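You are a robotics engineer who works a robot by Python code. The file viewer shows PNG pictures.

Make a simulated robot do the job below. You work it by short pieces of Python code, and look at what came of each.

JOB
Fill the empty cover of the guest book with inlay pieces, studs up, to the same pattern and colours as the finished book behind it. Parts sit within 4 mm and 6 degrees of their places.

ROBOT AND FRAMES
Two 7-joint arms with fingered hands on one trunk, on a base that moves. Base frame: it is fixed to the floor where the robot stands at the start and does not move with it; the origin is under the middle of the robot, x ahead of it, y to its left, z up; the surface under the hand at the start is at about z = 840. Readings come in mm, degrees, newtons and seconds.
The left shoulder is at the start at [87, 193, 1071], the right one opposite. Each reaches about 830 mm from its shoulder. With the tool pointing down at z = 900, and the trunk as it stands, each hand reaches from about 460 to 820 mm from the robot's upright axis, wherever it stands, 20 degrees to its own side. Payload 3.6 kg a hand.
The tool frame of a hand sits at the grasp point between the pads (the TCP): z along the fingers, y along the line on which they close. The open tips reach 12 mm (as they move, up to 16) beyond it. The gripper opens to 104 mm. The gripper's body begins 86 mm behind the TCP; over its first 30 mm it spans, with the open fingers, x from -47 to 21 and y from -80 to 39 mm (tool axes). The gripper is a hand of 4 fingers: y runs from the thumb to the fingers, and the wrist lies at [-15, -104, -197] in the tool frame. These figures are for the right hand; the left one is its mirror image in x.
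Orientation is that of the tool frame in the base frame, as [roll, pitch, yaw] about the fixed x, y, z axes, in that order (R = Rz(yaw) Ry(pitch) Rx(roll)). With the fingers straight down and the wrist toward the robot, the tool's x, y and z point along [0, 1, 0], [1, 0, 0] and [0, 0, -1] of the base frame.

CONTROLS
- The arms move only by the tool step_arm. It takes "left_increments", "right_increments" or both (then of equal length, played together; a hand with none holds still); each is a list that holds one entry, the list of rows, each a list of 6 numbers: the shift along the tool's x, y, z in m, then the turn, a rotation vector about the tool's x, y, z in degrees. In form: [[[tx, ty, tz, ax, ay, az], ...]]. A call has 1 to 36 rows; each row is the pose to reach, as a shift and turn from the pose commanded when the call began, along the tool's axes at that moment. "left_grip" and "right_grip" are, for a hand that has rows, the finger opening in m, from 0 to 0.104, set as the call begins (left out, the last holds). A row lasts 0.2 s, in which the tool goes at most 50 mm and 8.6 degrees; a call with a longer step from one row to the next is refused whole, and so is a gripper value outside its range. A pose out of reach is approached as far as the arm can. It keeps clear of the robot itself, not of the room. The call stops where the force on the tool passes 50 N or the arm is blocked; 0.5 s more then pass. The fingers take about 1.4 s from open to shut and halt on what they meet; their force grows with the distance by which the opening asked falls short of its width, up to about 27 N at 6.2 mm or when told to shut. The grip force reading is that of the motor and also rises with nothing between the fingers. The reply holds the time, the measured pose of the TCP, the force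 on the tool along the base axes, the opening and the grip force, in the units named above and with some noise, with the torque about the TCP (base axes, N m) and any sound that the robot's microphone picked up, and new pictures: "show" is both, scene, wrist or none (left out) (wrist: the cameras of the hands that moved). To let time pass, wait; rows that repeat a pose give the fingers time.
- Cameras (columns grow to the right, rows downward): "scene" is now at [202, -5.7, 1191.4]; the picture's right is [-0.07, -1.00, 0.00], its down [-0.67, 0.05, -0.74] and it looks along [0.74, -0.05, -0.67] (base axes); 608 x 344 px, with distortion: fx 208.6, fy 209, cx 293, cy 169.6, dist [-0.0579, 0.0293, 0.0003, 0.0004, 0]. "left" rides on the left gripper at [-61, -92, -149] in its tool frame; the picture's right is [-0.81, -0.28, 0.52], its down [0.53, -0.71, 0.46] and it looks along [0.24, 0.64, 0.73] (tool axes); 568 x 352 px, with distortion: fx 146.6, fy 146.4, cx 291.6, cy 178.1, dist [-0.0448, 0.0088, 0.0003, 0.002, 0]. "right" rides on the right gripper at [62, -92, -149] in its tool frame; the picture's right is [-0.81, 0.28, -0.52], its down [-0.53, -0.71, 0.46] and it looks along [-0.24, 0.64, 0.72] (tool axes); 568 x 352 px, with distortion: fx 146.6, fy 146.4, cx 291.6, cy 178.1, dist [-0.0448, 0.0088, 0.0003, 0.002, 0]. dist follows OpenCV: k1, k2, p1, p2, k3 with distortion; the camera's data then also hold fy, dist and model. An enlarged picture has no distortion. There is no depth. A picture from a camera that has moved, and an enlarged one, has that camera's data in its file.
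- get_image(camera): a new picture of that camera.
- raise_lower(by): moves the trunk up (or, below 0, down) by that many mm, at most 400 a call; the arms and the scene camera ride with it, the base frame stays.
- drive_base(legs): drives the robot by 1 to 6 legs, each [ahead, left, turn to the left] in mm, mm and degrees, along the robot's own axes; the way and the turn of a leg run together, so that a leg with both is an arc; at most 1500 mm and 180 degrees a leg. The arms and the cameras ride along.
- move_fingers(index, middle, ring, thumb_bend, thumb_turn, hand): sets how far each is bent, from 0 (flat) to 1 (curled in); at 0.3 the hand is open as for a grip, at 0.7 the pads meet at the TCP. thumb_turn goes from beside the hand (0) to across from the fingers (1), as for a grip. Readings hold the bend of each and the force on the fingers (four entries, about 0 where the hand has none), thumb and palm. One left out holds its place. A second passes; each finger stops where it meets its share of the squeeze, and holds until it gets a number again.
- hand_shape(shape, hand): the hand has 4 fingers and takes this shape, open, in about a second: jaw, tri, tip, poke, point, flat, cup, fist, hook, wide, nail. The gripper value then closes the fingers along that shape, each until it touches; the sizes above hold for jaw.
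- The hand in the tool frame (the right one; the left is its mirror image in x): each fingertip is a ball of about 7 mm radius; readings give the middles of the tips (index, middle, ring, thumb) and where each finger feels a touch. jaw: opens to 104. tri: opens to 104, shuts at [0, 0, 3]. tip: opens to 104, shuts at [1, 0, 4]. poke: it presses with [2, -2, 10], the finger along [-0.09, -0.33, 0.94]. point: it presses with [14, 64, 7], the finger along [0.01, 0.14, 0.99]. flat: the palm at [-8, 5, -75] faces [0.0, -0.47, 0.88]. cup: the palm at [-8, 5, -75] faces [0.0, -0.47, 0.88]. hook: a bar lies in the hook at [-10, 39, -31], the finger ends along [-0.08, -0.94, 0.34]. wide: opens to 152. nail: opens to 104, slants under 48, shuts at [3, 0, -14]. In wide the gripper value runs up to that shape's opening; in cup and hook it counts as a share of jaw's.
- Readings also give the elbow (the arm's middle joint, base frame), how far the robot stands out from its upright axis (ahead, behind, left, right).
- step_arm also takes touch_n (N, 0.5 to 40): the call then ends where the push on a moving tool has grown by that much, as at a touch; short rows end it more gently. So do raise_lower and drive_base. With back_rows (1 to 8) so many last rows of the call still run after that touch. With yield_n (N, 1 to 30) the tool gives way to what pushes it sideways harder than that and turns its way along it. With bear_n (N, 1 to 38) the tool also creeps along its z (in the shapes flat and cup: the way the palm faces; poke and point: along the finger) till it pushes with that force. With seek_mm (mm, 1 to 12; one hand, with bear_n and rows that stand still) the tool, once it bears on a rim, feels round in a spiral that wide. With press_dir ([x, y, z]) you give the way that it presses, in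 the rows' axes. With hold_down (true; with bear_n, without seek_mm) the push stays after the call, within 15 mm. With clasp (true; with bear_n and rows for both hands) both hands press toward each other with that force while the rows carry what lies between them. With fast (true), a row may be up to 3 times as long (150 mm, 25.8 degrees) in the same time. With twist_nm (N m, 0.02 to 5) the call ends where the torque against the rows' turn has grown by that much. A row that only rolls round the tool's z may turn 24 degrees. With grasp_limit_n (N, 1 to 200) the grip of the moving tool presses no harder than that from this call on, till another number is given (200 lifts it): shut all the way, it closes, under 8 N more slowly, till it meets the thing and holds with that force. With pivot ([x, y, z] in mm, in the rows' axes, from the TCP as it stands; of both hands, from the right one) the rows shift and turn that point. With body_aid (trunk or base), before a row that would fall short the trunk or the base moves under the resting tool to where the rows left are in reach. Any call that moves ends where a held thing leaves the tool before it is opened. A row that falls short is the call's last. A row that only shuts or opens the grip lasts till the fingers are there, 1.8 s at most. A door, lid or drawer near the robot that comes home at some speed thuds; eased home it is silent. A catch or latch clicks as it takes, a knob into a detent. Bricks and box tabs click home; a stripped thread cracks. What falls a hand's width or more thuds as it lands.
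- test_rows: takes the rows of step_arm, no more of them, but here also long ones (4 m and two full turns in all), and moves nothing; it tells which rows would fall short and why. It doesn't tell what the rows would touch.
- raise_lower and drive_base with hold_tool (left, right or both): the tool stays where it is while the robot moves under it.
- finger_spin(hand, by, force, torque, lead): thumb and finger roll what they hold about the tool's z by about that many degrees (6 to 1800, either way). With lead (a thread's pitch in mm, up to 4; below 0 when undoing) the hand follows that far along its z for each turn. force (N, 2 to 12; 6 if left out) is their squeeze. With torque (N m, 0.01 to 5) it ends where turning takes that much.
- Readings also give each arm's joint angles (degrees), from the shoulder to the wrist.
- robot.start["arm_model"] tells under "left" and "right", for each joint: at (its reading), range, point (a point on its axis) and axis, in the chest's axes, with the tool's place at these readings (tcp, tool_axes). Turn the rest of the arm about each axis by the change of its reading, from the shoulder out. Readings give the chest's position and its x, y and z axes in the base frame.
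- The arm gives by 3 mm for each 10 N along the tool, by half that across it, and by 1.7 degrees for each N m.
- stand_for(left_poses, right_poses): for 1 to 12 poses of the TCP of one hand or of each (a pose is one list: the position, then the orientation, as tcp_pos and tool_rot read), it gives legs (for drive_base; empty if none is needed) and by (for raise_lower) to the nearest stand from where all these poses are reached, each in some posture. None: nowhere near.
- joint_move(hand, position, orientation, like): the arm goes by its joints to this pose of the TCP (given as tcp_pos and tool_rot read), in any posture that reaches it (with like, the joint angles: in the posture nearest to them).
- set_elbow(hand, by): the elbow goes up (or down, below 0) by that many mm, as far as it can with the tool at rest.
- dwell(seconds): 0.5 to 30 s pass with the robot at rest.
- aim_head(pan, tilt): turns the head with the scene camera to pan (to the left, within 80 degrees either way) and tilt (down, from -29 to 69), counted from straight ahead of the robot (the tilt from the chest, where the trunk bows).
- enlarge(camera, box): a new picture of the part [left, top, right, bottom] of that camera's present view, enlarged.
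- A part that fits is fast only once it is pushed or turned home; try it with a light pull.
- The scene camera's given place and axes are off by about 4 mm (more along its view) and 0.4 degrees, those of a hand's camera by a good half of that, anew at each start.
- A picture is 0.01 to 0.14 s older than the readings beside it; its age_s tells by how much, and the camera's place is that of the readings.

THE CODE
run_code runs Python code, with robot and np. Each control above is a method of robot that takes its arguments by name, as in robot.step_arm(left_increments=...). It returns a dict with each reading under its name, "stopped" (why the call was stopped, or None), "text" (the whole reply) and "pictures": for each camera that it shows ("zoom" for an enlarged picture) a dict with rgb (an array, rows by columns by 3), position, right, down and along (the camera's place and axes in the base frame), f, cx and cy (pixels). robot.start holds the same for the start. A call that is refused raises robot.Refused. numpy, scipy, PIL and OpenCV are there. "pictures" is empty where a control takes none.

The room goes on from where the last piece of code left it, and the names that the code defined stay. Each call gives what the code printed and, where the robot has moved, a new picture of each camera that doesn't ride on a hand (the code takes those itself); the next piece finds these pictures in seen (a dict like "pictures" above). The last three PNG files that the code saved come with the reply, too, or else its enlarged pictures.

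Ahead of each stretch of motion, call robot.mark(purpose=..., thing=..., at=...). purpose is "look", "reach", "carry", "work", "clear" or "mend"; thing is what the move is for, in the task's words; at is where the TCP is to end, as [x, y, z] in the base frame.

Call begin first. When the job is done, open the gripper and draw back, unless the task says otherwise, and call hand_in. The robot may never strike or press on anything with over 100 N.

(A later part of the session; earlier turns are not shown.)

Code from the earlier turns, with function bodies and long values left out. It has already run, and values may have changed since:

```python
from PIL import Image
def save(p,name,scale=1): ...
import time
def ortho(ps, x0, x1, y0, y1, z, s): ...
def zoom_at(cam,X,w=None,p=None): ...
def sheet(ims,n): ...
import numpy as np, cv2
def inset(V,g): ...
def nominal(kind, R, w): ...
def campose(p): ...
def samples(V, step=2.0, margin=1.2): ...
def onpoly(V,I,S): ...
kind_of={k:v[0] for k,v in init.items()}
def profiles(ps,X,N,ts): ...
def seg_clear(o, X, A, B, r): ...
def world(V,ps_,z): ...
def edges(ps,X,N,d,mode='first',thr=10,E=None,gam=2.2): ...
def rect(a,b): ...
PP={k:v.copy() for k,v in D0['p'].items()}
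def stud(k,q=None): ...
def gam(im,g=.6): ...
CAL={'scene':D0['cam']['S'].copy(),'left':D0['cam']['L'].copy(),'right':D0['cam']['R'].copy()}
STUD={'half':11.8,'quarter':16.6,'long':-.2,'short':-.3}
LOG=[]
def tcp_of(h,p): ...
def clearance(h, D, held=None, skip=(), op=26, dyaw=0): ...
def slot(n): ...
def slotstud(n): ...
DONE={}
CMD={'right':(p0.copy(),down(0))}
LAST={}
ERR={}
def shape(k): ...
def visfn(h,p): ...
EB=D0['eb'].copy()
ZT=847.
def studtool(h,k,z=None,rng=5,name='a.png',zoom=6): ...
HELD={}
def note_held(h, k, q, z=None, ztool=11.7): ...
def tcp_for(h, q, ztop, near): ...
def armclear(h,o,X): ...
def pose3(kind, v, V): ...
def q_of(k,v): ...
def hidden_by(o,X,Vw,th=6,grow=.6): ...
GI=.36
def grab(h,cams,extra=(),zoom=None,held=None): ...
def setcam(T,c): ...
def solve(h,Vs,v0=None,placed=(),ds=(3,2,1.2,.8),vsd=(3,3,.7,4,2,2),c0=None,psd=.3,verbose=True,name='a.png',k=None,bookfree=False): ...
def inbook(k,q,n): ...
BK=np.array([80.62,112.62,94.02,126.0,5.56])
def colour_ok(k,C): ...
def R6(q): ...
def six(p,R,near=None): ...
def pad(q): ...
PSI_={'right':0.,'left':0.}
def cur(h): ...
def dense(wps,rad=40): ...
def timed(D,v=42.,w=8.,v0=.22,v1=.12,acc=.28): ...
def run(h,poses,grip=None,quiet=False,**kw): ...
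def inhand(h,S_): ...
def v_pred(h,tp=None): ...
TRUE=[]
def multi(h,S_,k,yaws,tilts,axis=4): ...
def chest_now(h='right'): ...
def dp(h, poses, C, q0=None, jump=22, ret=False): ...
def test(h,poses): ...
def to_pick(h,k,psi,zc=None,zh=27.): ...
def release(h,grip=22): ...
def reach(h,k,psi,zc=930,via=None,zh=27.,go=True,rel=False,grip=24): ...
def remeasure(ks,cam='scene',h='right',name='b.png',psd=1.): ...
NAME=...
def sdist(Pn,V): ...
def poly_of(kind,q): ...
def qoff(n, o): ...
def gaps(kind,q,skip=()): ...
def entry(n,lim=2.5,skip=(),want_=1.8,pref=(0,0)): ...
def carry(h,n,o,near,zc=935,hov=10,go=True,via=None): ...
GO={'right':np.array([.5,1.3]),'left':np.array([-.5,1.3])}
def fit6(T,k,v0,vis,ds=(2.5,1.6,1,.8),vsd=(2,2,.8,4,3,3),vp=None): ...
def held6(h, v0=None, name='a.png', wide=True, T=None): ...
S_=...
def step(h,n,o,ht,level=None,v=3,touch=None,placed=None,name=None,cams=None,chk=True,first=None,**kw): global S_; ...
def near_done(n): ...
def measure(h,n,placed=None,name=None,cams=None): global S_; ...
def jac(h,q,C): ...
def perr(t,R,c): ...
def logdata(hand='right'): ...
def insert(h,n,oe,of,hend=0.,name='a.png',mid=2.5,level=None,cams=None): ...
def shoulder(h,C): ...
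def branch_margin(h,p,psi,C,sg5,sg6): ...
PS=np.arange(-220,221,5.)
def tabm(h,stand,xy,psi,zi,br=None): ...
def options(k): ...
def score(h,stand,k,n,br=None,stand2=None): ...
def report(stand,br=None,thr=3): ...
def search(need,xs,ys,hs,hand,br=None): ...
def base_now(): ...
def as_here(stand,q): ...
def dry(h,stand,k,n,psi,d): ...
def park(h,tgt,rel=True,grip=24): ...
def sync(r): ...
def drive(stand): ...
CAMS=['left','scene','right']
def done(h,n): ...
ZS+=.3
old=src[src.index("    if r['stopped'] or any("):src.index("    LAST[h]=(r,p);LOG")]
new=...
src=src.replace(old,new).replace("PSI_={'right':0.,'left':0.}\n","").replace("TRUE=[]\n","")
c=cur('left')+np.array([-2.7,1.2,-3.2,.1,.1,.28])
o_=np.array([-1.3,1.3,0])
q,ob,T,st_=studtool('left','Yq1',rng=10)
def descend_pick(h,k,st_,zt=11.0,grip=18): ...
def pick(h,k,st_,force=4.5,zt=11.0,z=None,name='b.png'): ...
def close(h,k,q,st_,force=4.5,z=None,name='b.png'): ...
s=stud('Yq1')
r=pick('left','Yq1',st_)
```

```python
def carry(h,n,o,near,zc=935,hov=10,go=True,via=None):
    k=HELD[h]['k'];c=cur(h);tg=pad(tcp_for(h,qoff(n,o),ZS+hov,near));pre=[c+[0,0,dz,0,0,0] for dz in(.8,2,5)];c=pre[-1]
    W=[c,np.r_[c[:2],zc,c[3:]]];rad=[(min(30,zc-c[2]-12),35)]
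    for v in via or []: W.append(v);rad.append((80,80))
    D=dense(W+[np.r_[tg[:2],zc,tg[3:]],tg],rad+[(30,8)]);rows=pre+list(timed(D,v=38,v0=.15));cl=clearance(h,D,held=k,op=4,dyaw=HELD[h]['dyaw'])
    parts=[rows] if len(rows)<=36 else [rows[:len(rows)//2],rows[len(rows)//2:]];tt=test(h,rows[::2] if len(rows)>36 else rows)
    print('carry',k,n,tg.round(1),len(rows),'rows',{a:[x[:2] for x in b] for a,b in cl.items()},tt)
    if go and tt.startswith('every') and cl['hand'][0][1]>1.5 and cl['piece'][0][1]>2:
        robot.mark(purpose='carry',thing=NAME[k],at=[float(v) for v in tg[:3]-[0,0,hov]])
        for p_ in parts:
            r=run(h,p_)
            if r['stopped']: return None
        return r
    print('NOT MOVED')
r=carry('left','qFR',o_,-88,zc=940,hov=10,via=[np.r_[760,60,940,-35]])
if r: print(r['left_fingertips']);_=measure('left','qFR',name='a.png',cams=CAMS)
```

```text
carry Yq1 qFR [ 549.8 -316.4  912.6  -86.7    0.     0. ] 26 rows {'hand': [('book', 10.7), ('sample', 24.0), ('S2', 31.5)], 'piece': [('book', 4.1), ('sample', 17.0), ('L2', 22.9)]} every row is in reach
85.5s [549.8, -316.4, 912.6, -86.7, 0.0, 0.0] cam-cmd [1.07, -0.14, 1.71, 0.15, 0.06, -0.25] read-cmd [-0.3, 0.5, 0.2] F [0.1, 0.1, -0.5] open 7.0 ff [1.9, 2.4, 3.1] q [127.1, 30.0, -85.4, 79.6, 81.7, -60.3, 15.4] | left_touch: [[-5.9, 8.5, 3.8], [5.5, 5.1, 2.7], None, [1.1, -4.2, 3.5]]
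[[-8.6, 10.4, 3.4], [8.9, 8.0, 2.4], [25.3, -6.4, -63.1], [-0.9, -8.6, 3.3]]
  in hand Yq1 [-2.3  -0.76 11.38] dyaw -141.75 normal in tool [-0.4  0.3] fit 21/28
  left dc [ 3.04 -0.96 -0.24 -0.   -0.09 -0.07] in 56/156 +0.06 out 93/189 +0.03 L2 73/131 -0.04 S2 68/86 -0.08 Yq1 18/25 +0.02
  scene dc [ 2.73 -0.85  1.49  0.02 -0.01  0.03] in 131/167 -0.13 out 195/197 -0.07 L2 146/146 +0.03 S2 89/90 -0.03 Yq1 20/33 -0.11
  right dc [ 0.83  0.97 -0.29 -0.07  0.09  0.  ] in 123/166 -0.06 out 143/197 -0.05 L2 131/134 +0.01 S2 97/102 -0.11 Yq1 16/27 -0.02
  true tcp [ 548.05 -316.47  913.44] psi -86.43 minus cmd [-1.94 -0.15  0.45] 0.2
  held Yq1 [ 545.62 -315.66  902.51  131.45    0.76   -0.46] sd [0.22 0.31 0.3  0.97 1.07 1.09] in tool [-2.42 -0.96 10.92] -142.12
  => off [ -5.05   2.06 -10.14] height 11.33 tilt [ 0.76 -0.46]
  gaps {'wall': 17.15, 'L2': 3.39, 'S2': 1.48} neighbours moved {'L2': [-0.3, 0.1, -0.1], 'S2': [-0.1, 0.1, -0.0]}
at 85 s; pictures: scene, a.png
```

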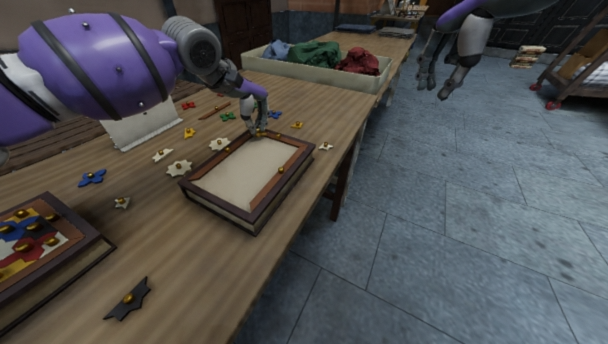

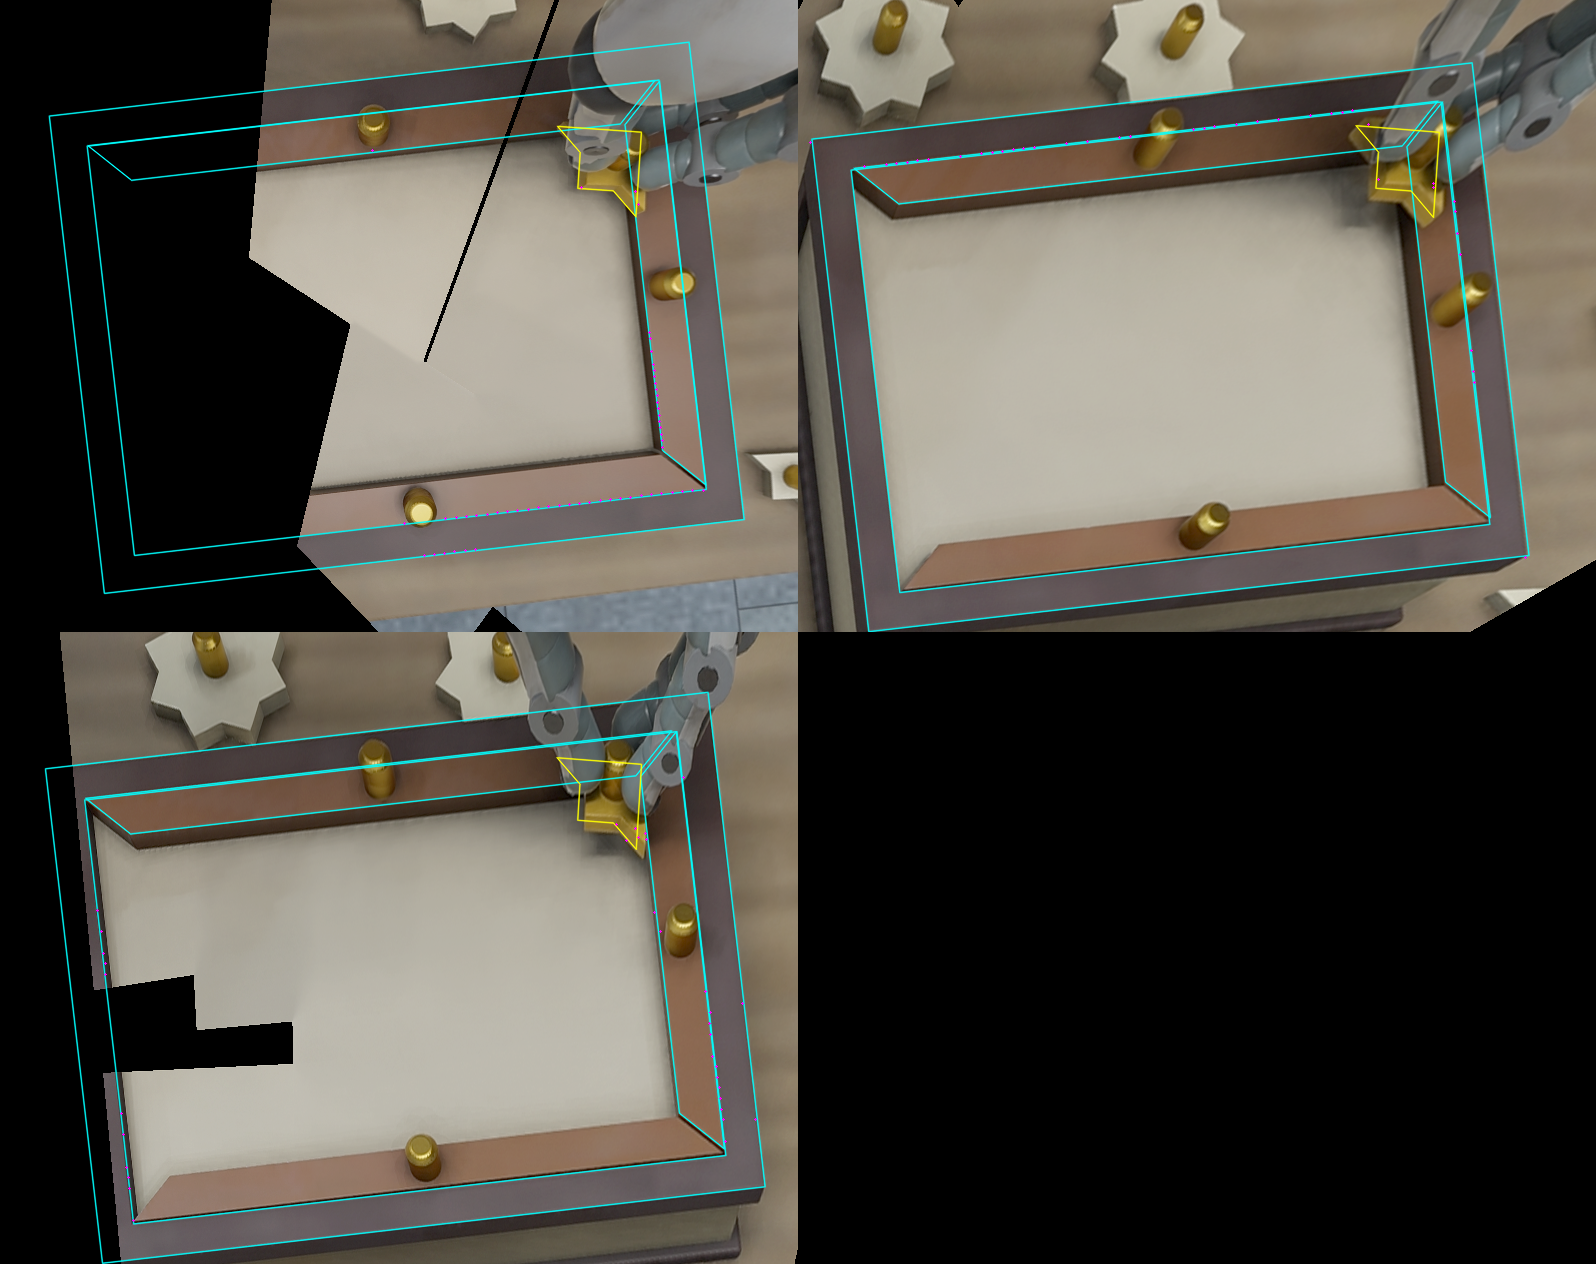

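```python
lib=r'''
def model_edges(k,v,o,step=1.3):
    # visible top and bottom edge samples of a free piece
    kind=kind_of[k];V=inset(nominal(kind,32,16),GI);I,S=samples(V,step if len(V)>4 else 2.2,1.2);Vw,Rp=pose3(kind,v,V);X,E=onpoly(Vw,I,S);n=Rp[:,2];N=np.cross(E,n)
    ws=6*((o-X)*N).sum(1)/((o-X)@n);top=~((ws>.12)&(ws<.9));Xb=X-6*n;b=ws>.9
    if b.any():
        Y=Xb+(o-Xb)*(6/((o-Xb)@n))[:,None];U=((Y-v[:3])@Rp)[:,:2]+[STUD.get(kind,0),0];b&=sdist(U,V)>np.minimum(ws*.6,1.5)
    u=np.r_[np.where(top)[0],np.where(b)[0]];lv=np.r_[np.zeros(top.sum()),np.ones(b.sum())];Xa=X[u]-6*n*lv[:,None]
    ok=seg_clear(o,Xa,v[:3]+n,v[:3]+8*n,7.0);u=u[ok];lv=lv[ok]
    return dict(I=I[u],S=S[u],lv=lv,X=Xa[ok],E=E[u],N=N[u],ws=ws[u],n=n)
def piece_obs(T,k,v,d,vis):
    o=np.asarray(T[0]['position']);m=model_edges(k,v,o);ok=vis(m['X']);m={a:(b[ok] if a!='n' else b) for a,b in m.items()};n=len(m['I'])
    if n<3: return None
    t_=np.full(n,np.nan);side=m['ws']>.9
    for u,dd,mode in[(~side,d,'first'),(side&(m['ws']>=2.6),min(d,1.3),'near'),(side&(m['ws']<2.6),min(d,.6),'near')]:
        if u.any(): t_[u]=edges(T,m['X'][u],m['N'][u],dd,mode,5,m['E'][u])[0]
    C,inim,_=profiles(T,m['X']+m['N']*(np.nan_to_num(t_)[:,None]-.7),m['N'],np.array([-.2,0,.2]));C=C.mean(1)
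    f=np.isfinite(t_)&np.where(m['lv']>0,colour_ok(k,C*2) if k[0] not in 'K' else True,colour_ok(k,C))
    if k[0] in 'WS' and k not in('S1','S2'): f=np.isfinite(t_)&((m['lv']>0)|colour_ok(k,C))
    if f.sum()<3: return None
    return dict(I=m['I'][f],S=m['S'][f],lv=m['lv'][f],Y=(m['X']+m['N']*t_[:,None])[f],nv=inim.sum())
def coarse3(k,v0,VT,rng=4.,arng=16,prior=None,s=4.):
    # VT: list of (tiles, vis); search over x, y and yaw
    kind=kind_of[k];strip=kind in('long','short');hh=int({'long':122,'short':90}.get(kind,42)+rng+8);x,y,z=v0[:3];G=[]
    for T,vis in VT:
        im=ortho(T,x-hh,x+hh,y-hh,y+hh,z,s);valid=cv2.erode((im.max(-1)>0).astype(np.uint8),np.ones((9,9),np.uint8))
        f=cv2.GaussianBlur(np.log(im.astype(np.float32)+12),(0,0),1.3);m=f.mean(-1,keepdims=True);f=np.concatenate([(f-m)*2,m],-1)
        col=colour_ok(k,cv2.blur(im,(3,3)).reshape(-1,3).astype(float)).reshape(im.shape[:2])*valid
        G.append((np.gradient(f,axis=0)*valid[...,None],np.gradient(f,axis=1)*valid[...,None],col))
    n_=int(rng*s/2);dd=2*np.array([[a,b] for a in range(-n_,n_+1) for b in range(-n_,n_+1)]);best=(-1e9,);L=int(2*hh*s)-1
    for a in np.arange(-arng,arng+.01,.4 if strip else 1.5):
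        v=v0.copy();v[3]+=a;sc=np.zeros(len(dd));cnt=0
        for (T,vis),(gy,gx,col) in zip(VT,G):
            o=np.asarray(T[0]['position']);m=model_edges(k,v,o,2.);u=vis(m['X'])
            if not u.any(): continue
            X=m['X'][u];N=m['N'][u];Y=o+(X-o)*((z-o[2])/(X[:,2:]-o[2]));ix=lambda Y:(np.clip(np.round((x+hh-Y[:,0])*s-.5).astype(int)[None]+dd[:,:1],0,L),np.clip(np.round((y+hh-Y[:,1])*s-.5).astype(int)[None]+dd[:,1:],0,L))
            r,c=ix(Y);g=np.linalg.norm(gy[r,c]*N[None,:,:1]+gx[r,c]*N[None,:,1:2],axis=-1);w=np.where(strip&np.isin(m['I'][u],(0,2)),3.,1.)
            r,c=ix(Y-N*1.2);sc+=((np.sqrt(np.minimum(g,.12))+.08*col[r,c]*(m['lv'][u]==0))*w).sum(1);cnt+=w.sum()
        sc/=max(cnt,10)
        if prior is not None: sc-=.0012*((np.array([x,y])-dd/s-prior)**2).sum(1)
        j=sc.argmax()
        if sc[j]>best[0]: v[:2]-=dd[j]/s;best=(sc[j],v)
    return best[1],best[0]
def camvis(h,c,T):
    o=np.asarray(T[0]['position']);v1=visfn(h,T[0]);ot='left' if h=='right' else 'right'
    if c==h: return v1
    if c==ot: v2=visfn(ot,T[0]);return lambda X:v1(X)&armclear(h,o,X)&v2(X)
    return lambda X:v1(X)&armclear(h,o,X)
def crops(h,Vs,S_,k,name):
    ims=[];v=S_['v'];strip=len(shape(k))==4
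    for c in Vs:
        T=setcam(Vs[c],S_['c'][c]);hh=48;s=5.5;R_=(v[0]-hh,v[0]+hh,v[1]-hh,v[1]+hh);im=gam(ortho(T,*R_,v[2],s),.6).copy();o=T[0]['position']
        px=lambda X:(lambda Y:np.c_[(R_[3]-Y[:,1])*s-.5,(R_[1]-Y[:,0])*s-.5])(o+(X-o)*((v[2]-o[2])/(X[:,2:]-o[2])))
        for p,q in S_['p'].items(): cv2.polylines(im,[np.round(px(world(shape(p),q,ZS))*16).astype(np.int32)],True,(0,255,255),1,cv2.LINE_AA,4)
        cv2.polylines(im,[np.round(px(pose3(kind_of[k],v,shape(k))[0])*16).astype(np.int32)],True,(255,0,255),1,cv2.LINE_AA,4);ims.append(im)
    Image.fromarray(sheet(ims,3)).save(name)
def check(h,n,cams=None,placed=(),search=None,name='a.png',arng=None):
    k=HELD[h]['k'];strip=len(shape(k))==4;v=v_pred(h);cams=cams or CAMS;Vs=grab(h,cams,held=(q_of(k,v),v[2]))
    s0=solve(h,Vs,v,placed=placed,ds=(3.5,2,1),vsd=(3,3,3,.01,.01,.01),verbose=False,name=None,nopiece=True);v=v_pred(h,s0['tcp']);t,R=s0['tcp']
    VT=[(T,camvis(h,c,T)) for c in Vs for T in[setcam(Vs[c],s0['c'][c])]];pr_=(t+R@[*GO[h],11.4])[:2]
    def attempt(v):
        S=solve(h,Vs,v,placed=placed,ds=(1.6,1.1,.8,.7),vsd=(1.5,1.5,.6,3,2.5,2.5),c0=s0['c'],name=None,verbose=False)
        S['n']=sum((abs(r)<.25).sum() for ob,r in zip(S['obs'],S['res']) if ob['key']==k);S['nv']=sum(ob['nv'] for ob in S['obs'] if ob['key']==k);return S
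    S=None if search else attempt(v)
    if S is None or S['n']<.72*S['nv']+1:
        v1,sc=coarse3(k,v,VT,4.,arng or (9 if strip else 18),pr_);S1=attempt(v1)
        if S is None or S1['n']>S['n']: S=S1
    inhand(h,S);S['Vs']=Vs;S['off']=inbook(k,q_of(k,S['v']),n);t,R=S['tcp'];TRUE.append((h,len(LOG)-1,six(t,R,PSI_[h]),cur(h)))
    print('  fit',' '.join('%s %d/%d'%(ob['cam'],(abs(r)<.25).sum(),ob['nv']) for ob,r in zip(S['obs'],S['res']) if ob['key']==k),'sd',S['sd'].round(2).tolist(),'in tool',HELD[h]['s'].round(2).tolist(),round(HELD[h]['dyaw'],2),'tcp-cmd',(t-CMD[h][0]).round(2).tolist())
    print('  => off',S['off'].round(2),'height %.2f'%(S['v'][2]-ZS),'tilt',S['v'][4:].round(2))
    if name: crops(h,Vs,S,k,name)
    return S
def measure(h,n,placed=None,name='a.png',cams=None,search=None):
    global S_
    k=HELD[h]['k'];S_=check(h,n,placed=near_done(n) if placed is None else placed,name=name or 'a.png',cams=cams,search=search)
    print('  gaps',{a:round(float(b),2) for a,b in gaps(kind_of[k],q_of(k,S_['v'])).items() if b<6},'neighbours moved',{p:(inbook(p,q,DONE[p])-inbook(p,PP[p],DONE[p])).round(1).tolist() for p,q in S_['p'].items()})
    return S_
'''
open('lib20.py','w').write(lib);exec(lib)
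src=open('lib14.py').read()
src=src.replace("""            for key in keys:
                Vw=geo(x,key);I,S=""","""            vis=camvis(h,c,T)
            for key in keys:
                if key==k:
                    def visk(X):
                        ok=vis(X)
                        for p in DONE:
                            if np.linalg.norm(stud(p)-x[nc:nc+2])<(70 if len(SH[k])>4 else 130): s0=np.r_[stud(p),ZS];ok&=seg_clear(o,X,s0+[0,0,1],s0+[0,0,8],7.)
                        return ok&(X[:,2]>ZS-.8)
                    ob=piece_obs(T,k,x[nc:nc+6],d,visk)
                    if ob:
                        dd=(ob['Y']-o)@M;dd/=np.linalg.norm(dd,axis=1,keepdims=True);ob.update(i=i,cam=c,key=key,raw=Vs[c][0]['raw'],d=dd,w=min(1.3,330/np.linalg.norm(x[nc:nc+3]-o)*(1.3 if c=='scene' else 1)));obs.append(ob)
                    continue
                Vw=geo(x,key);I,S=""")
src=src.replace("                if c!=h: ok&=armclear(h,o,X)\n                D=o-X","                D=o-X")
src=src.replace("out.append(linedist(oo+M@x[6*i:6*i+3],ob['d']@(M@Rc[i]).T,*onpoly(G[ob['key']],ob['I'],ob['S']))*ob['w'])",
 "X,E=onpoly(G[ob['key']],ob['I'],ob['S'])\n                if 'lv' in ob: X=X-6*ob['lv'][:,None]*np.array([np.radians(x[nc+5]),-np.radians(x[nc+4]),1])\n                out.append(linedist(oo+M@x[6*i:6*i+3],ob['d']@(M@Rc[i]).T,X,E)*ob['w'])")
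open('lib14.py','w').write(src);exec(src)
HELD['left']['s']=np.array([0,1.2,11.4]);t=time.time()
_=measure('left','qFR',search=True);print(time.time()-t)
```

```text
fit left 25/50 scene 58/66 right 35/41 sd [0.19, 0.25, 0.24, 1.02, 1.06, 0.95] in tool [-2.18, 2.03, 11.6] -138.98 tcp-cmd [-0.89, 1.5, 2.89]
  => off [-3.74  0.62 -7.09] height 13.09 tilt [ 1.33 -1.94]
  gaps {'L2': 3.01, 'S2': 0.55} neighbours moved {'L2': [-0.3, 0.0, -0.1], 'S2': [-0.1, 0.1, -0.0]}
22.806889533996582
at 85 s; pictures: a.png
```

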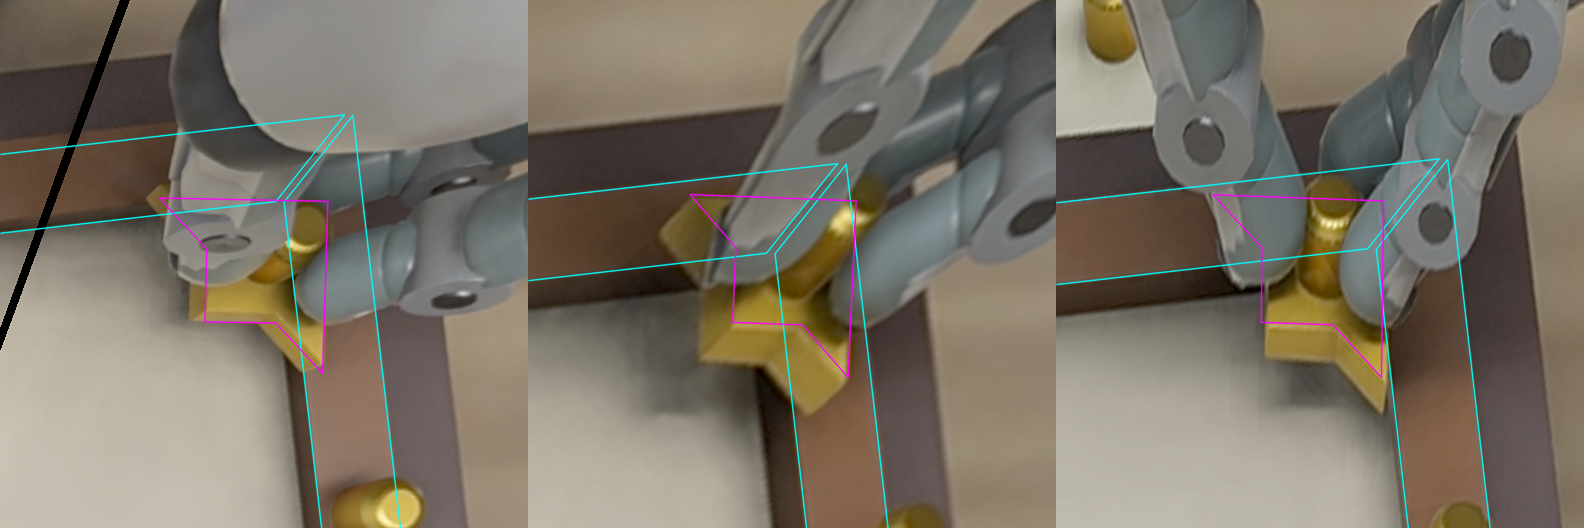

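```python
print({c:(S_['c'][c]-CAL[c]).round(2) for c in S_['c']})
Vl={'left':grab('left',['left'],extra=['St2','Wq2'])['left']}
s1=solve('left',Vl,S_['v'],placed=list(DONE)+['St2','Wq2'],ds=(4,3,2,1,.8),psd=.2,vsd=(3,3,3,.01,.01,.01),nopiece=True,name='a.png')
```

```text
{'left': array([ 0.96, -0.6 , -2.69, -0.09,  0.03,  0.04]), 'scene': array([ 2.71, -0.87,  1.5 ,  0.02, -0.01,  0.03]), 'right': array([0.38, 1.7 , 1.01, 0.04, 0.04, 0.09])}
  left dc [ 2.82 -0.6  -0.2   0.07 -0.04 -0.11] in 46/156 +0.03 out 96/189 +0.01 L2 74/131 -0.05 S2 73/86 -0.11 L1 63/175 -0.03 St2 112/112 +0.02 Wq2 57/57 +0.02
  true tcp [ 548.16 -316.45  913.34] psi -86.47 minus cmd [-1.83 -0.13  0.35] 0.16
  held Yq1 [ 547.09 -316.94  904.26  134.5     1.33   -1.94] sd [3.   3.   3.   0.01 0.01 0.01] in tool [-1.12  0.42  9.08] -139.04
at 85 s; pictures: a.png
```

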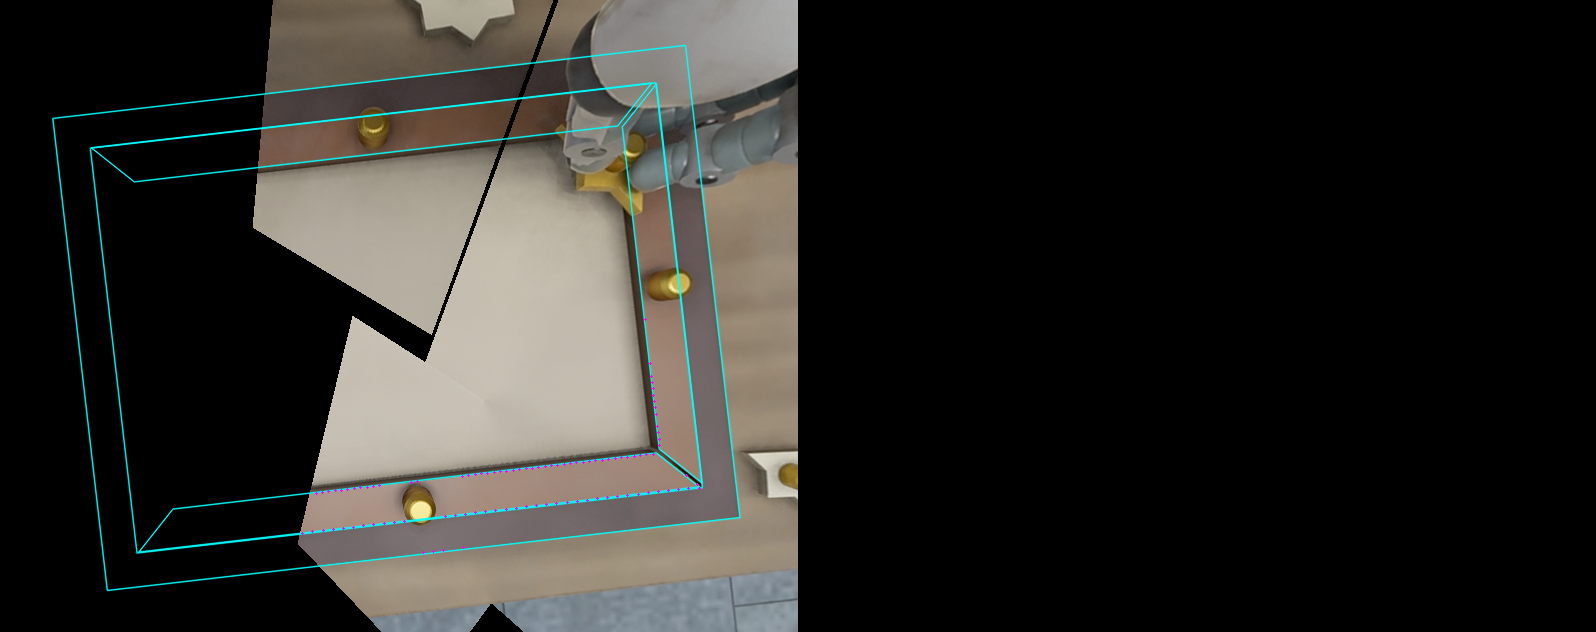

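```python
lib=r'''
def coarse_cam(h,c,T0,v=None,k=None,s=3.):
    T=setcam(T0,CAL[c]);o,M=campose(T[0]);R_=(EB[0]-120,EB[0]+120,EB[1]-150,EB[1]+150);im=ortho(T,*R_,ZS,s);valid=cv2.erode((im.max(-1)>0).astype(np.uint8),np.ones((9,9),np.uint8))
    f=cv2.GaussianBlur(np.log(im.astype(np.float32)+12),(0,0),1.3);m=f.mean(-1,keepdims=True);f=np.concatenate([(f-m)*2,m],-1);gy=np.gradient(f,axis=0)*valid[...,None];gx=np.gradient(f,axis=1)*valid[...,None]
    vis=camvis(h,c,T);XS=[];NS=[];CI=[];cols=[np.zeros(im.shape[:2])];bl=cv2.blur(im,(3,3)).reshape(-1,3).astype(float);cc={}
    for key in['in','out']+list(DONE):
        Vw=world(rect(*BK[:2])[::-1],EB[:3],EB[3]) if key=='in' else world(rect(*BK[2:4]),EB[:3],EB[3]) if key=='out' else world(shape(key),PP[key],ZS)
        X,E=onpoly(Vw,*samples(Vw,4,1.5));ok=vis(X)
        if k: u=np.where(ok)[0];ok[u[hidden_by(o,X[u],pose3(kind_of[k],v,shape(k))[0],grow=3)]]=False
        j=0
        if key in DONE:
            if key[:2] not in cc: cols.append(colour_ok(key,bl).reshape(im.shape[:2])*valid);cc[key[:2]]=len(cols)-1
            j=cc[key[:2]]
        XS.append(X[ok]);NS.append(np.c_[E[:,1],-E[:,0]][ok]);CI.append(np.full(ok.sum(),j))
    X=np.vstack(XS);N=np.vstack(NS);CI=np.concatenate(CI);cols=np.array(cols)
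    if len(X)<30: return CAL[c].copy()
    g=np.arange(-4.5,4.6,.5);best=(-1,);ctr=X.mean(0)
    for dz in np.arange(-3,3.1,1.):
        base=(ctr[:2]-o[:2])*dz/(o[2]-ctr[2]);dd=np.array([[a,b] for a in g for b in g])-base;oo=np.c_[dd,np.full(len(dd),dz)]
        Xs=X[None]-oo[:,None];Y=o+(Xs-o)*((ZS-o[2])/(Xs[...,2:]-o[2]))
        ix=lambda Y:(np.clip(np.round((R_[1]-Y[...,0])*s-.5).astype(int),0,im.shape[0]-1),np.clip(np.round((R_[3]-Y[...,1])*s-.5).astype(int),0,im.shape[1]-1))
        r,c_=ix(Y);G=np.sqrt(np.minimum(np.linalg.norm(gy[r,c_]*N[None,:,:1]+gx[r,c_]*N[None,:,1:],axis=-1),.06));r,c_=ix(Y[...,:2]-N*.9);r2,c2=ix(Y[...,:2]+N*.9)
        sc=(G+.06*cols[CI[None],r,c_]-.03*cols[CI[None],r2,c2]).mean(1)-.0002*(oo**2).sum(1);j=sc.argmax()
        if sc[j]>best[0]: best=(sc[j],oo[j])
    out=CAL[c].copy();out[:3]+=best[1]@M;return out
'''
open('lib21.py','w').write(lib);exec(lib)
src=open('lib20.py').read()
src=src.replace("s0=solve(h,Vs,v,placed=placed,ds=(3.5,2,1),vsd=(3,3,3,.01,.01,.01),verbose=False,name=None,nopiece=True)","near=placed;placed=list(DONE);c0={c:coarse_cam(h,c,Vs[c],v,k) for c in Vs}\n    s0=solve(h,Vs,v,placed=placed,ds=(1.4,.9),vsd=(3,3,3,.01,.01,.01),c0=c0,psd=.25,verbose=False,name=None,nopiece=True)")
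src=src.replace("S=solve(h,Vs,v,placed=placed,ds=(1.6,1.1,.8,.7),vsd=(1.5,1.5,.6,3,2.5,2.5),c0=s0['c'],name=None,verbose=False)","S=solve(h,Vs,v,placed=placed,ds=(1.4,1.,.7),vsd=(1.5,1.5,.6,3,2.5,2.5),c0=s0['c'],psd=.25,name=None,verbose=False)")
src=src.replace("for p,q in S_['p'].items()})","for p,q in S_['p'].items() if np.abs((inbook(p,q,DONE[p])-inbook(p,PP[p],DONE[p]))*[1,1,.5]).max()>.35})")
open('lib20.py','w').write(src);exec(src)
src=open('lib14.py').read().replace("d if key not in DONE else min(d,1.6)","min(d,dref) if key not in DONE else min(d,dref,1.6)").replace("bookfree=False,nopiece=False):","bookfree=False,nopiece=False):\n    dref=.8 if (v0 is not None and not nopiece and c0) else 9")
open('lib14.py','w').write(src);exec(src)
HELD['left']['s']=np.array([0,1.2,11.4]);t=time.time()
_=measure('left','qFR',search=True);print(time.time()-t,{c:(S_['c'][c]-CAL[c]).round(2) for c in S_['c']})
```

```text
fit left 29/50 scene 56/66 right 44/47 sd [0.18, 0.25, 0.23, 1.0, 1.02, 0.89] in tool [-0.31, 2.07, 10.61] -141.51 tcp-cmd [-1.83, -0.22, 0.3]
  => off [-3.03 -1.16 -9.57] height 11.50 tilt [ 1.67 -0.97]
  gaps {'L2': 1.54, 'S2': -1.65} neighbours moved {}
22.234694719314575 {'left': array([ 2.84, -0.64, -0.11,  0.08, -0.04, -0.09]), 'scene': array([ 2.77, -0.85,  1.41,  0.02, -0.01,  0.03]), 'right': array([0.5 , 1.82, 1.06, 0.03, 0.02, 0.11])}
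at 85 s; pictures: a.png
```

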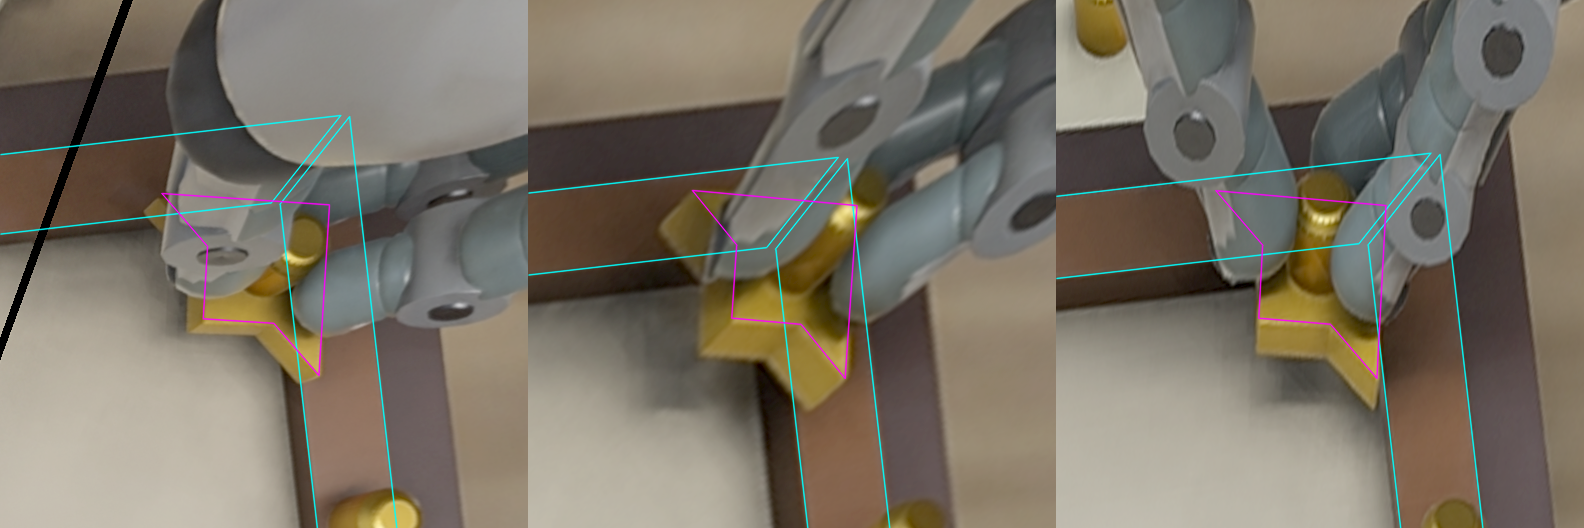

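```python
_=step('left','qFR',(-1.3,1.4,0),1.2,first=7.5,v=3,touch=3,level=(.7,.7))
```

```text
step [1.16, 2.97, -10.35, 9.57, -1.26, 0.48]
87.3s [551.1, -313.3, 902.6, -77.1, -1.2, 0.4] cam-cmd [-1.01, -0.17, -0.57, -0.06, 0.01, -0.14] read-cmd [0.2, 2.0, -0.4] F [0.5, 1.0, 0.4] open 6.9 ff [2.7, 2.7, 3.4] q [127.0, 31.3, -88.3, 84.4, 73.8, -59.3, 31.1] | left_touch: [[-4.2, 7.7, 6.5], [5.0, 5.2, 2.7], None, [1.6, -3.9, 3.9]]
  fit left 23/24 scene 29/29 right 22/23 sd [0.21, 0.34, 0.33, 1.18, 1.24, 1.49] in tool [-0.85, 1.78, 10.42] -140.47 tcp-cmd [-2.0, -0.14, -1.17]
  => off [-2.03  1.75  0.93] height -0.08 tilt [ 0.62 -0.08]
  gaps {'L2': 3.46, 'S2': 2.68} neighbours moved {}
at 87 s; pictures: scene, a.png
```

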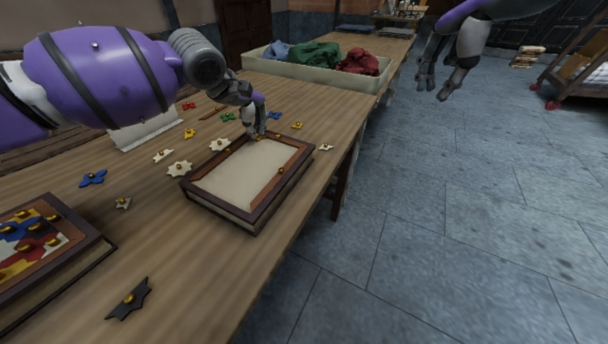

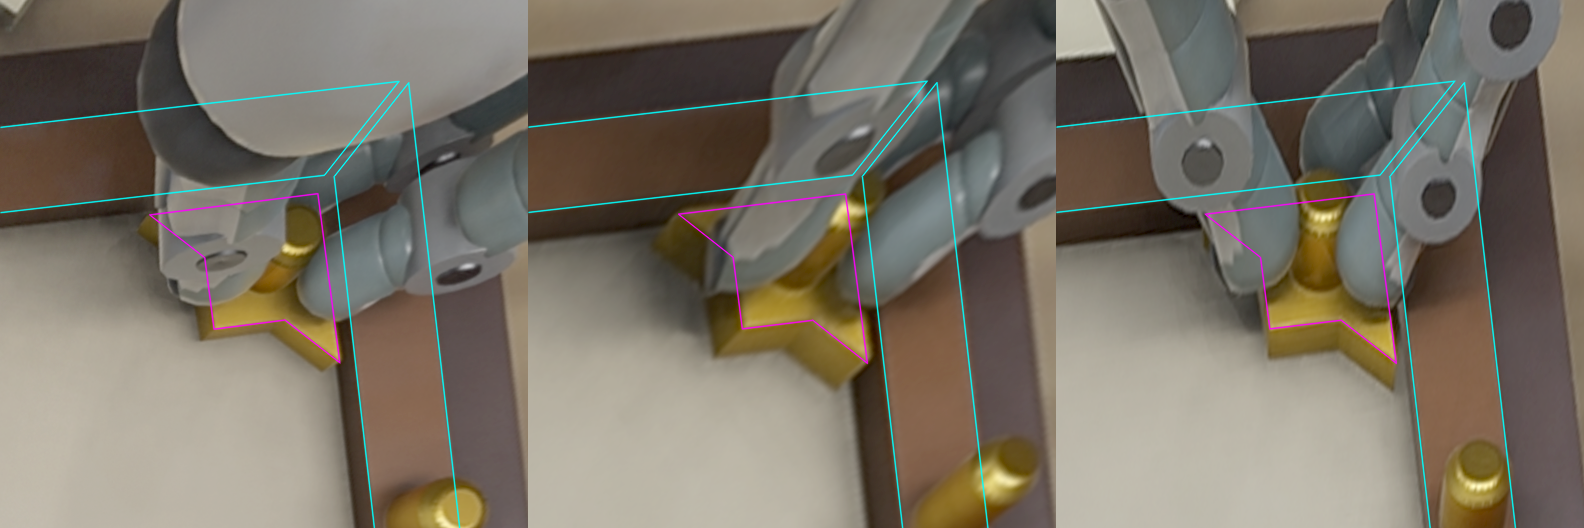

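```python
_=step('left','qFR',(1.4,-1.3,0),.5,v=1.8,touch=3,level=(0,0))
```

```text
step [3.79, -2.64, 0.58, -0.93, 0.01, 0.02]
88.4s [554.9, -316.0, 903.2, -78.0, -1.2, 0.4] cam-cmd [-0.52, -0.08, -0.15, -0.1, 0.12, -0.04] read-cmd [-1.4, -0.2, -1.6] F [-1.2, 0.6, 0.0] open 6.9 ff [2.7, 2.3, 3.8] q [126.8, 30.9, -87.8, 82.5, 75.2, -59.0, 28.1] | left_touch: [[-5.1, 6.9, 4.0], [5.0, 4.6, 3.3], None, [1.3, -4.2, 4.4]]
  fit left 25/25 scene 31/31 right 27/27 sd [0.21, 0.29, 0.3, 1.1, 1.18, 1.37] in tool [-1.06, 1.39, 10.3] -140.68 tcp-cmd [-2.11, -0.13, -0.56]
  => off [ 1.03 -0.9  -0.36] height 1.22 tilt [1.13 0.17]
  gaps {'L2': 0.45, 'S2': 0.29} neighbours moved {}
at 88 s; pictures: scene, a.png
```

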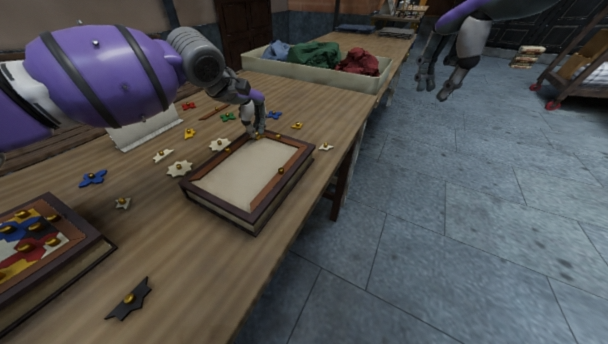

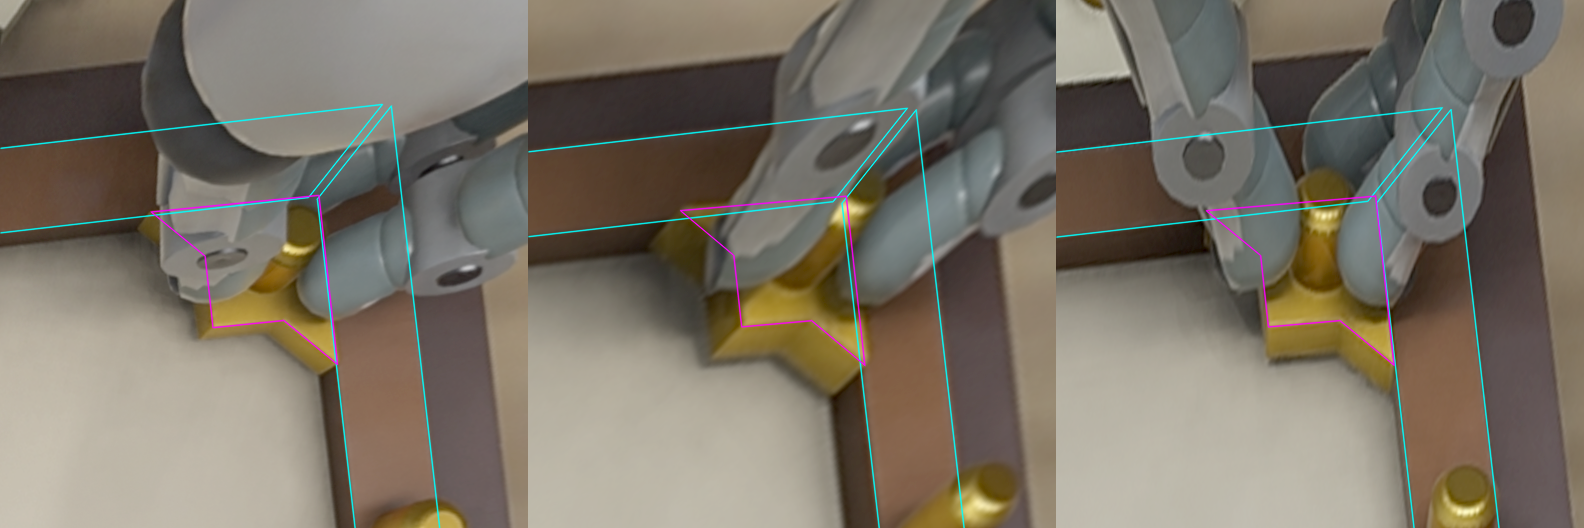

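```python
lib=r'''
def choose(h,k,n,show=4,stand=None,pref=None):
    b=base_now() if stand is None else stand;per={'star':45,'cross':90}.get(kind_of[k],360);d0=(slot(n)[2]-PP[k][2]+per/2)%per-per/2;out=[];now=cur(h)[3] if pref is None else pref
    mp=np.minimum(tabm(h,b,stud(k),PS,0),tabm(h,b,stud(k),PS,1));cp={}
    for d in [d0+per*i for i in range(-3,4) if abs(d0+per*i)<=(230 if per==360 else 100)]:
        m=np.minimum(mp,tabm(h,b,slotstud(n),PS+d,1))
        for a,mm in zip(PS,m):
            if mm<3: continue
            if a not in cp: cp[a]=clearance(h,[np.r_[stud(k),ZT+11,a]],skip=[k],op=22)['hand'][0]
            c2=[x for x in clearance(h,[np.r_[slotstud(n),ZS+11.5,a+d]],skip=[k],op=16)['hand'] if x[0]!='book'][0]
            out.append((min(mm,18)+min(cp[a][1],12)*1.5+min(c2[1],7)*3-.035*abs(a-now)-.04*abs(d),a,round(d),round(mm),cp[a][:2],c2[:2]))
    out.sort(key=lambda o:-o[0])
    for o in out[:show]: print('  ',k,n,'score %.1f psi %d turn %d margin %d'%o[:4],o[4],o[5])
    return out[0][1],out[0][2]
def relrows(h):
    c=cur(h);ht=S_['v'][2]-ZS;z0=float(np.clip(.7-ht,-.9,.6));return [c+[0,0,dz,0,0,0] for dz in(z0,z0+.6,z0+4.5,13)]
def reach(h,k,psi,zc=935,via=None,zh=28.,go=True,rel=False,grip=20):
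    c=cur(h);s=stud(k);pre=relrows(h) if rel else [];c=pre[-1] if rel else c
    W=[c]+([np.r_[c[:2],zc,c[3:]]] if c[2]<zc-3 else []);rad=[(zc-c[2],45)] if len(W)>1 else []
    for v in via or []: W.append(v);rad.append((80,80))
    W+=[np.r_[s,zc,psi,0,0],np.r_[s,ZT+zh,psi,0,0]];rad.append((40,min(30,zc-ZT-zh-12)))
    D=dense(W,rad);rows=pre+list(timed(D,v0=.35 if rel else .22));cl=clearance(h,D,skip=[k]);tt=test(h,rows[::2] if len(rows)>36 else rows);print('reach',k,len(rows),'rows',[x[:2] for x in cl['hand']],tt)
    if go and tt.startswith('every') and cl['hand'][0][1]>1.5:
        robot.mark(purpose='reach',thing=NAME[k],at=[float(s[0]),float(s[1]),float(ZT+11.5)])
        if rel: HELD.pop(h)
        if len(rows)>36: run(h,rows[:4],grip=grip,quiet=True);rows=rows[4:]
        return run(h,rows,grip=grip)
    print('NOT MOVED')
def remeasure(ks=None,cam=None,h='left',name='c.png',psd=.8):
    ks=ks or list(DONE);cam=cam or [c for c in CAMS if c!=h];Vs=grab(h,cam,zoom=5);c0={c:coarse_cam(h,c,Vs[c]) for c in Vs};S=solve(h,Vs,None,placed=ks,ds=(1.6,1.3,1,.7),psd=psd,c0=c0,name=name,verbose=False);out=[]
    for k in ks:
        n=sum((abs(r)<.3).sum() for ob,r in zip(S['obs'],S['res']) if ob['key']==k);nv=sum(ob['nv'] for ob in S['obs'] if ob['key']==k);mv=inbook(k,S['p'][k],DONE[k])-inbook(k,PP[k],DONE[k])
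        out.append('%s %s%s'%(DONE[k],inbook(k,S['p'][k],DONE[k]).round(1).tolist(),(' moved %s'%mv.round(1).tolist() if np.abs(mv*[1,1,.5]).max()>.35 else '')+(' fit %d/%d'%(n,nv) if n<.6*nv or n<25 else '')))
        if n>=15: PP[k]=S['p'][k].copy()
    print('  placed:','; '.join(out));return S
def goto_next(h,k,n,psi=None,rel=True,**kw):
    global q,st_,PLAN
    a,d=choose(h,k,n,show=3);a=a if psi is None else psi;PLAN=(k,n,a,d);r=reach(h,k,a,rel=rel,**kw)
    if not r: return False
    q,ob,T,st_=studtool(h,k,rng=8,name='b.png');PP[k]=q
    remeasure(h=h);return ob['frac']>.6 and not r['stopped']
'''
open('lib22.py','w').write(lib);exec(lib)
done('left','qFR')
ok=goto_next('left','Wq1','qNR')
```

```text
Wq1 qNR score 52.8 psi -35 turn -40 margin 17 ('sample', 13.8) ('S2', 28.5)
   Wq1 qNR score 52.4 psi -40 turn -40 margin 18 ('sample', 11.2) ('S2', 30.0)
   Wq1 qNR score 52.3 psi 10 turn -40 margin 19 ('sample', 18.9) ('S2', 14.5)
reach Wq1 16 rows [('Yq1', 10.1), ('book', 14.4), ('sample', 14.8)] every row is in reach
92.9s [658.6, -14.8, 875.0, -35.0, 0.0, 0.0] cam-cmd [-1.59, 0.27, -0.61, -0.08, -0.05, 0.24] read-cmd [-1.1, 0.5, -0.3] F [0.6, 0.6, -0.1] open 21.0 ff [0.0, 0.0, 0.0] q [125.8, 81.4, -90.7, 125.9, 58.0, -72.7, 64.7]
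Wq1 [661.82 -33.49  93.69] d [ 2.64 -2.08  1.86] stud in tool [ 0.26  4.47 27.38] frac 1.00 n 59 mean 0.01
  placed: far [0.5, -0.2, -0.1] moved [-0.5, -0.8, -0.1]; right [0.5, -0.7, -0.1]; near [-0.2, 0.2, 0.1]; qFR [0.7, 0.2, -0.2] moved [-0.4, 1.1, 0.1]
at 93 s; pictures: scene, b.png, c.png
```

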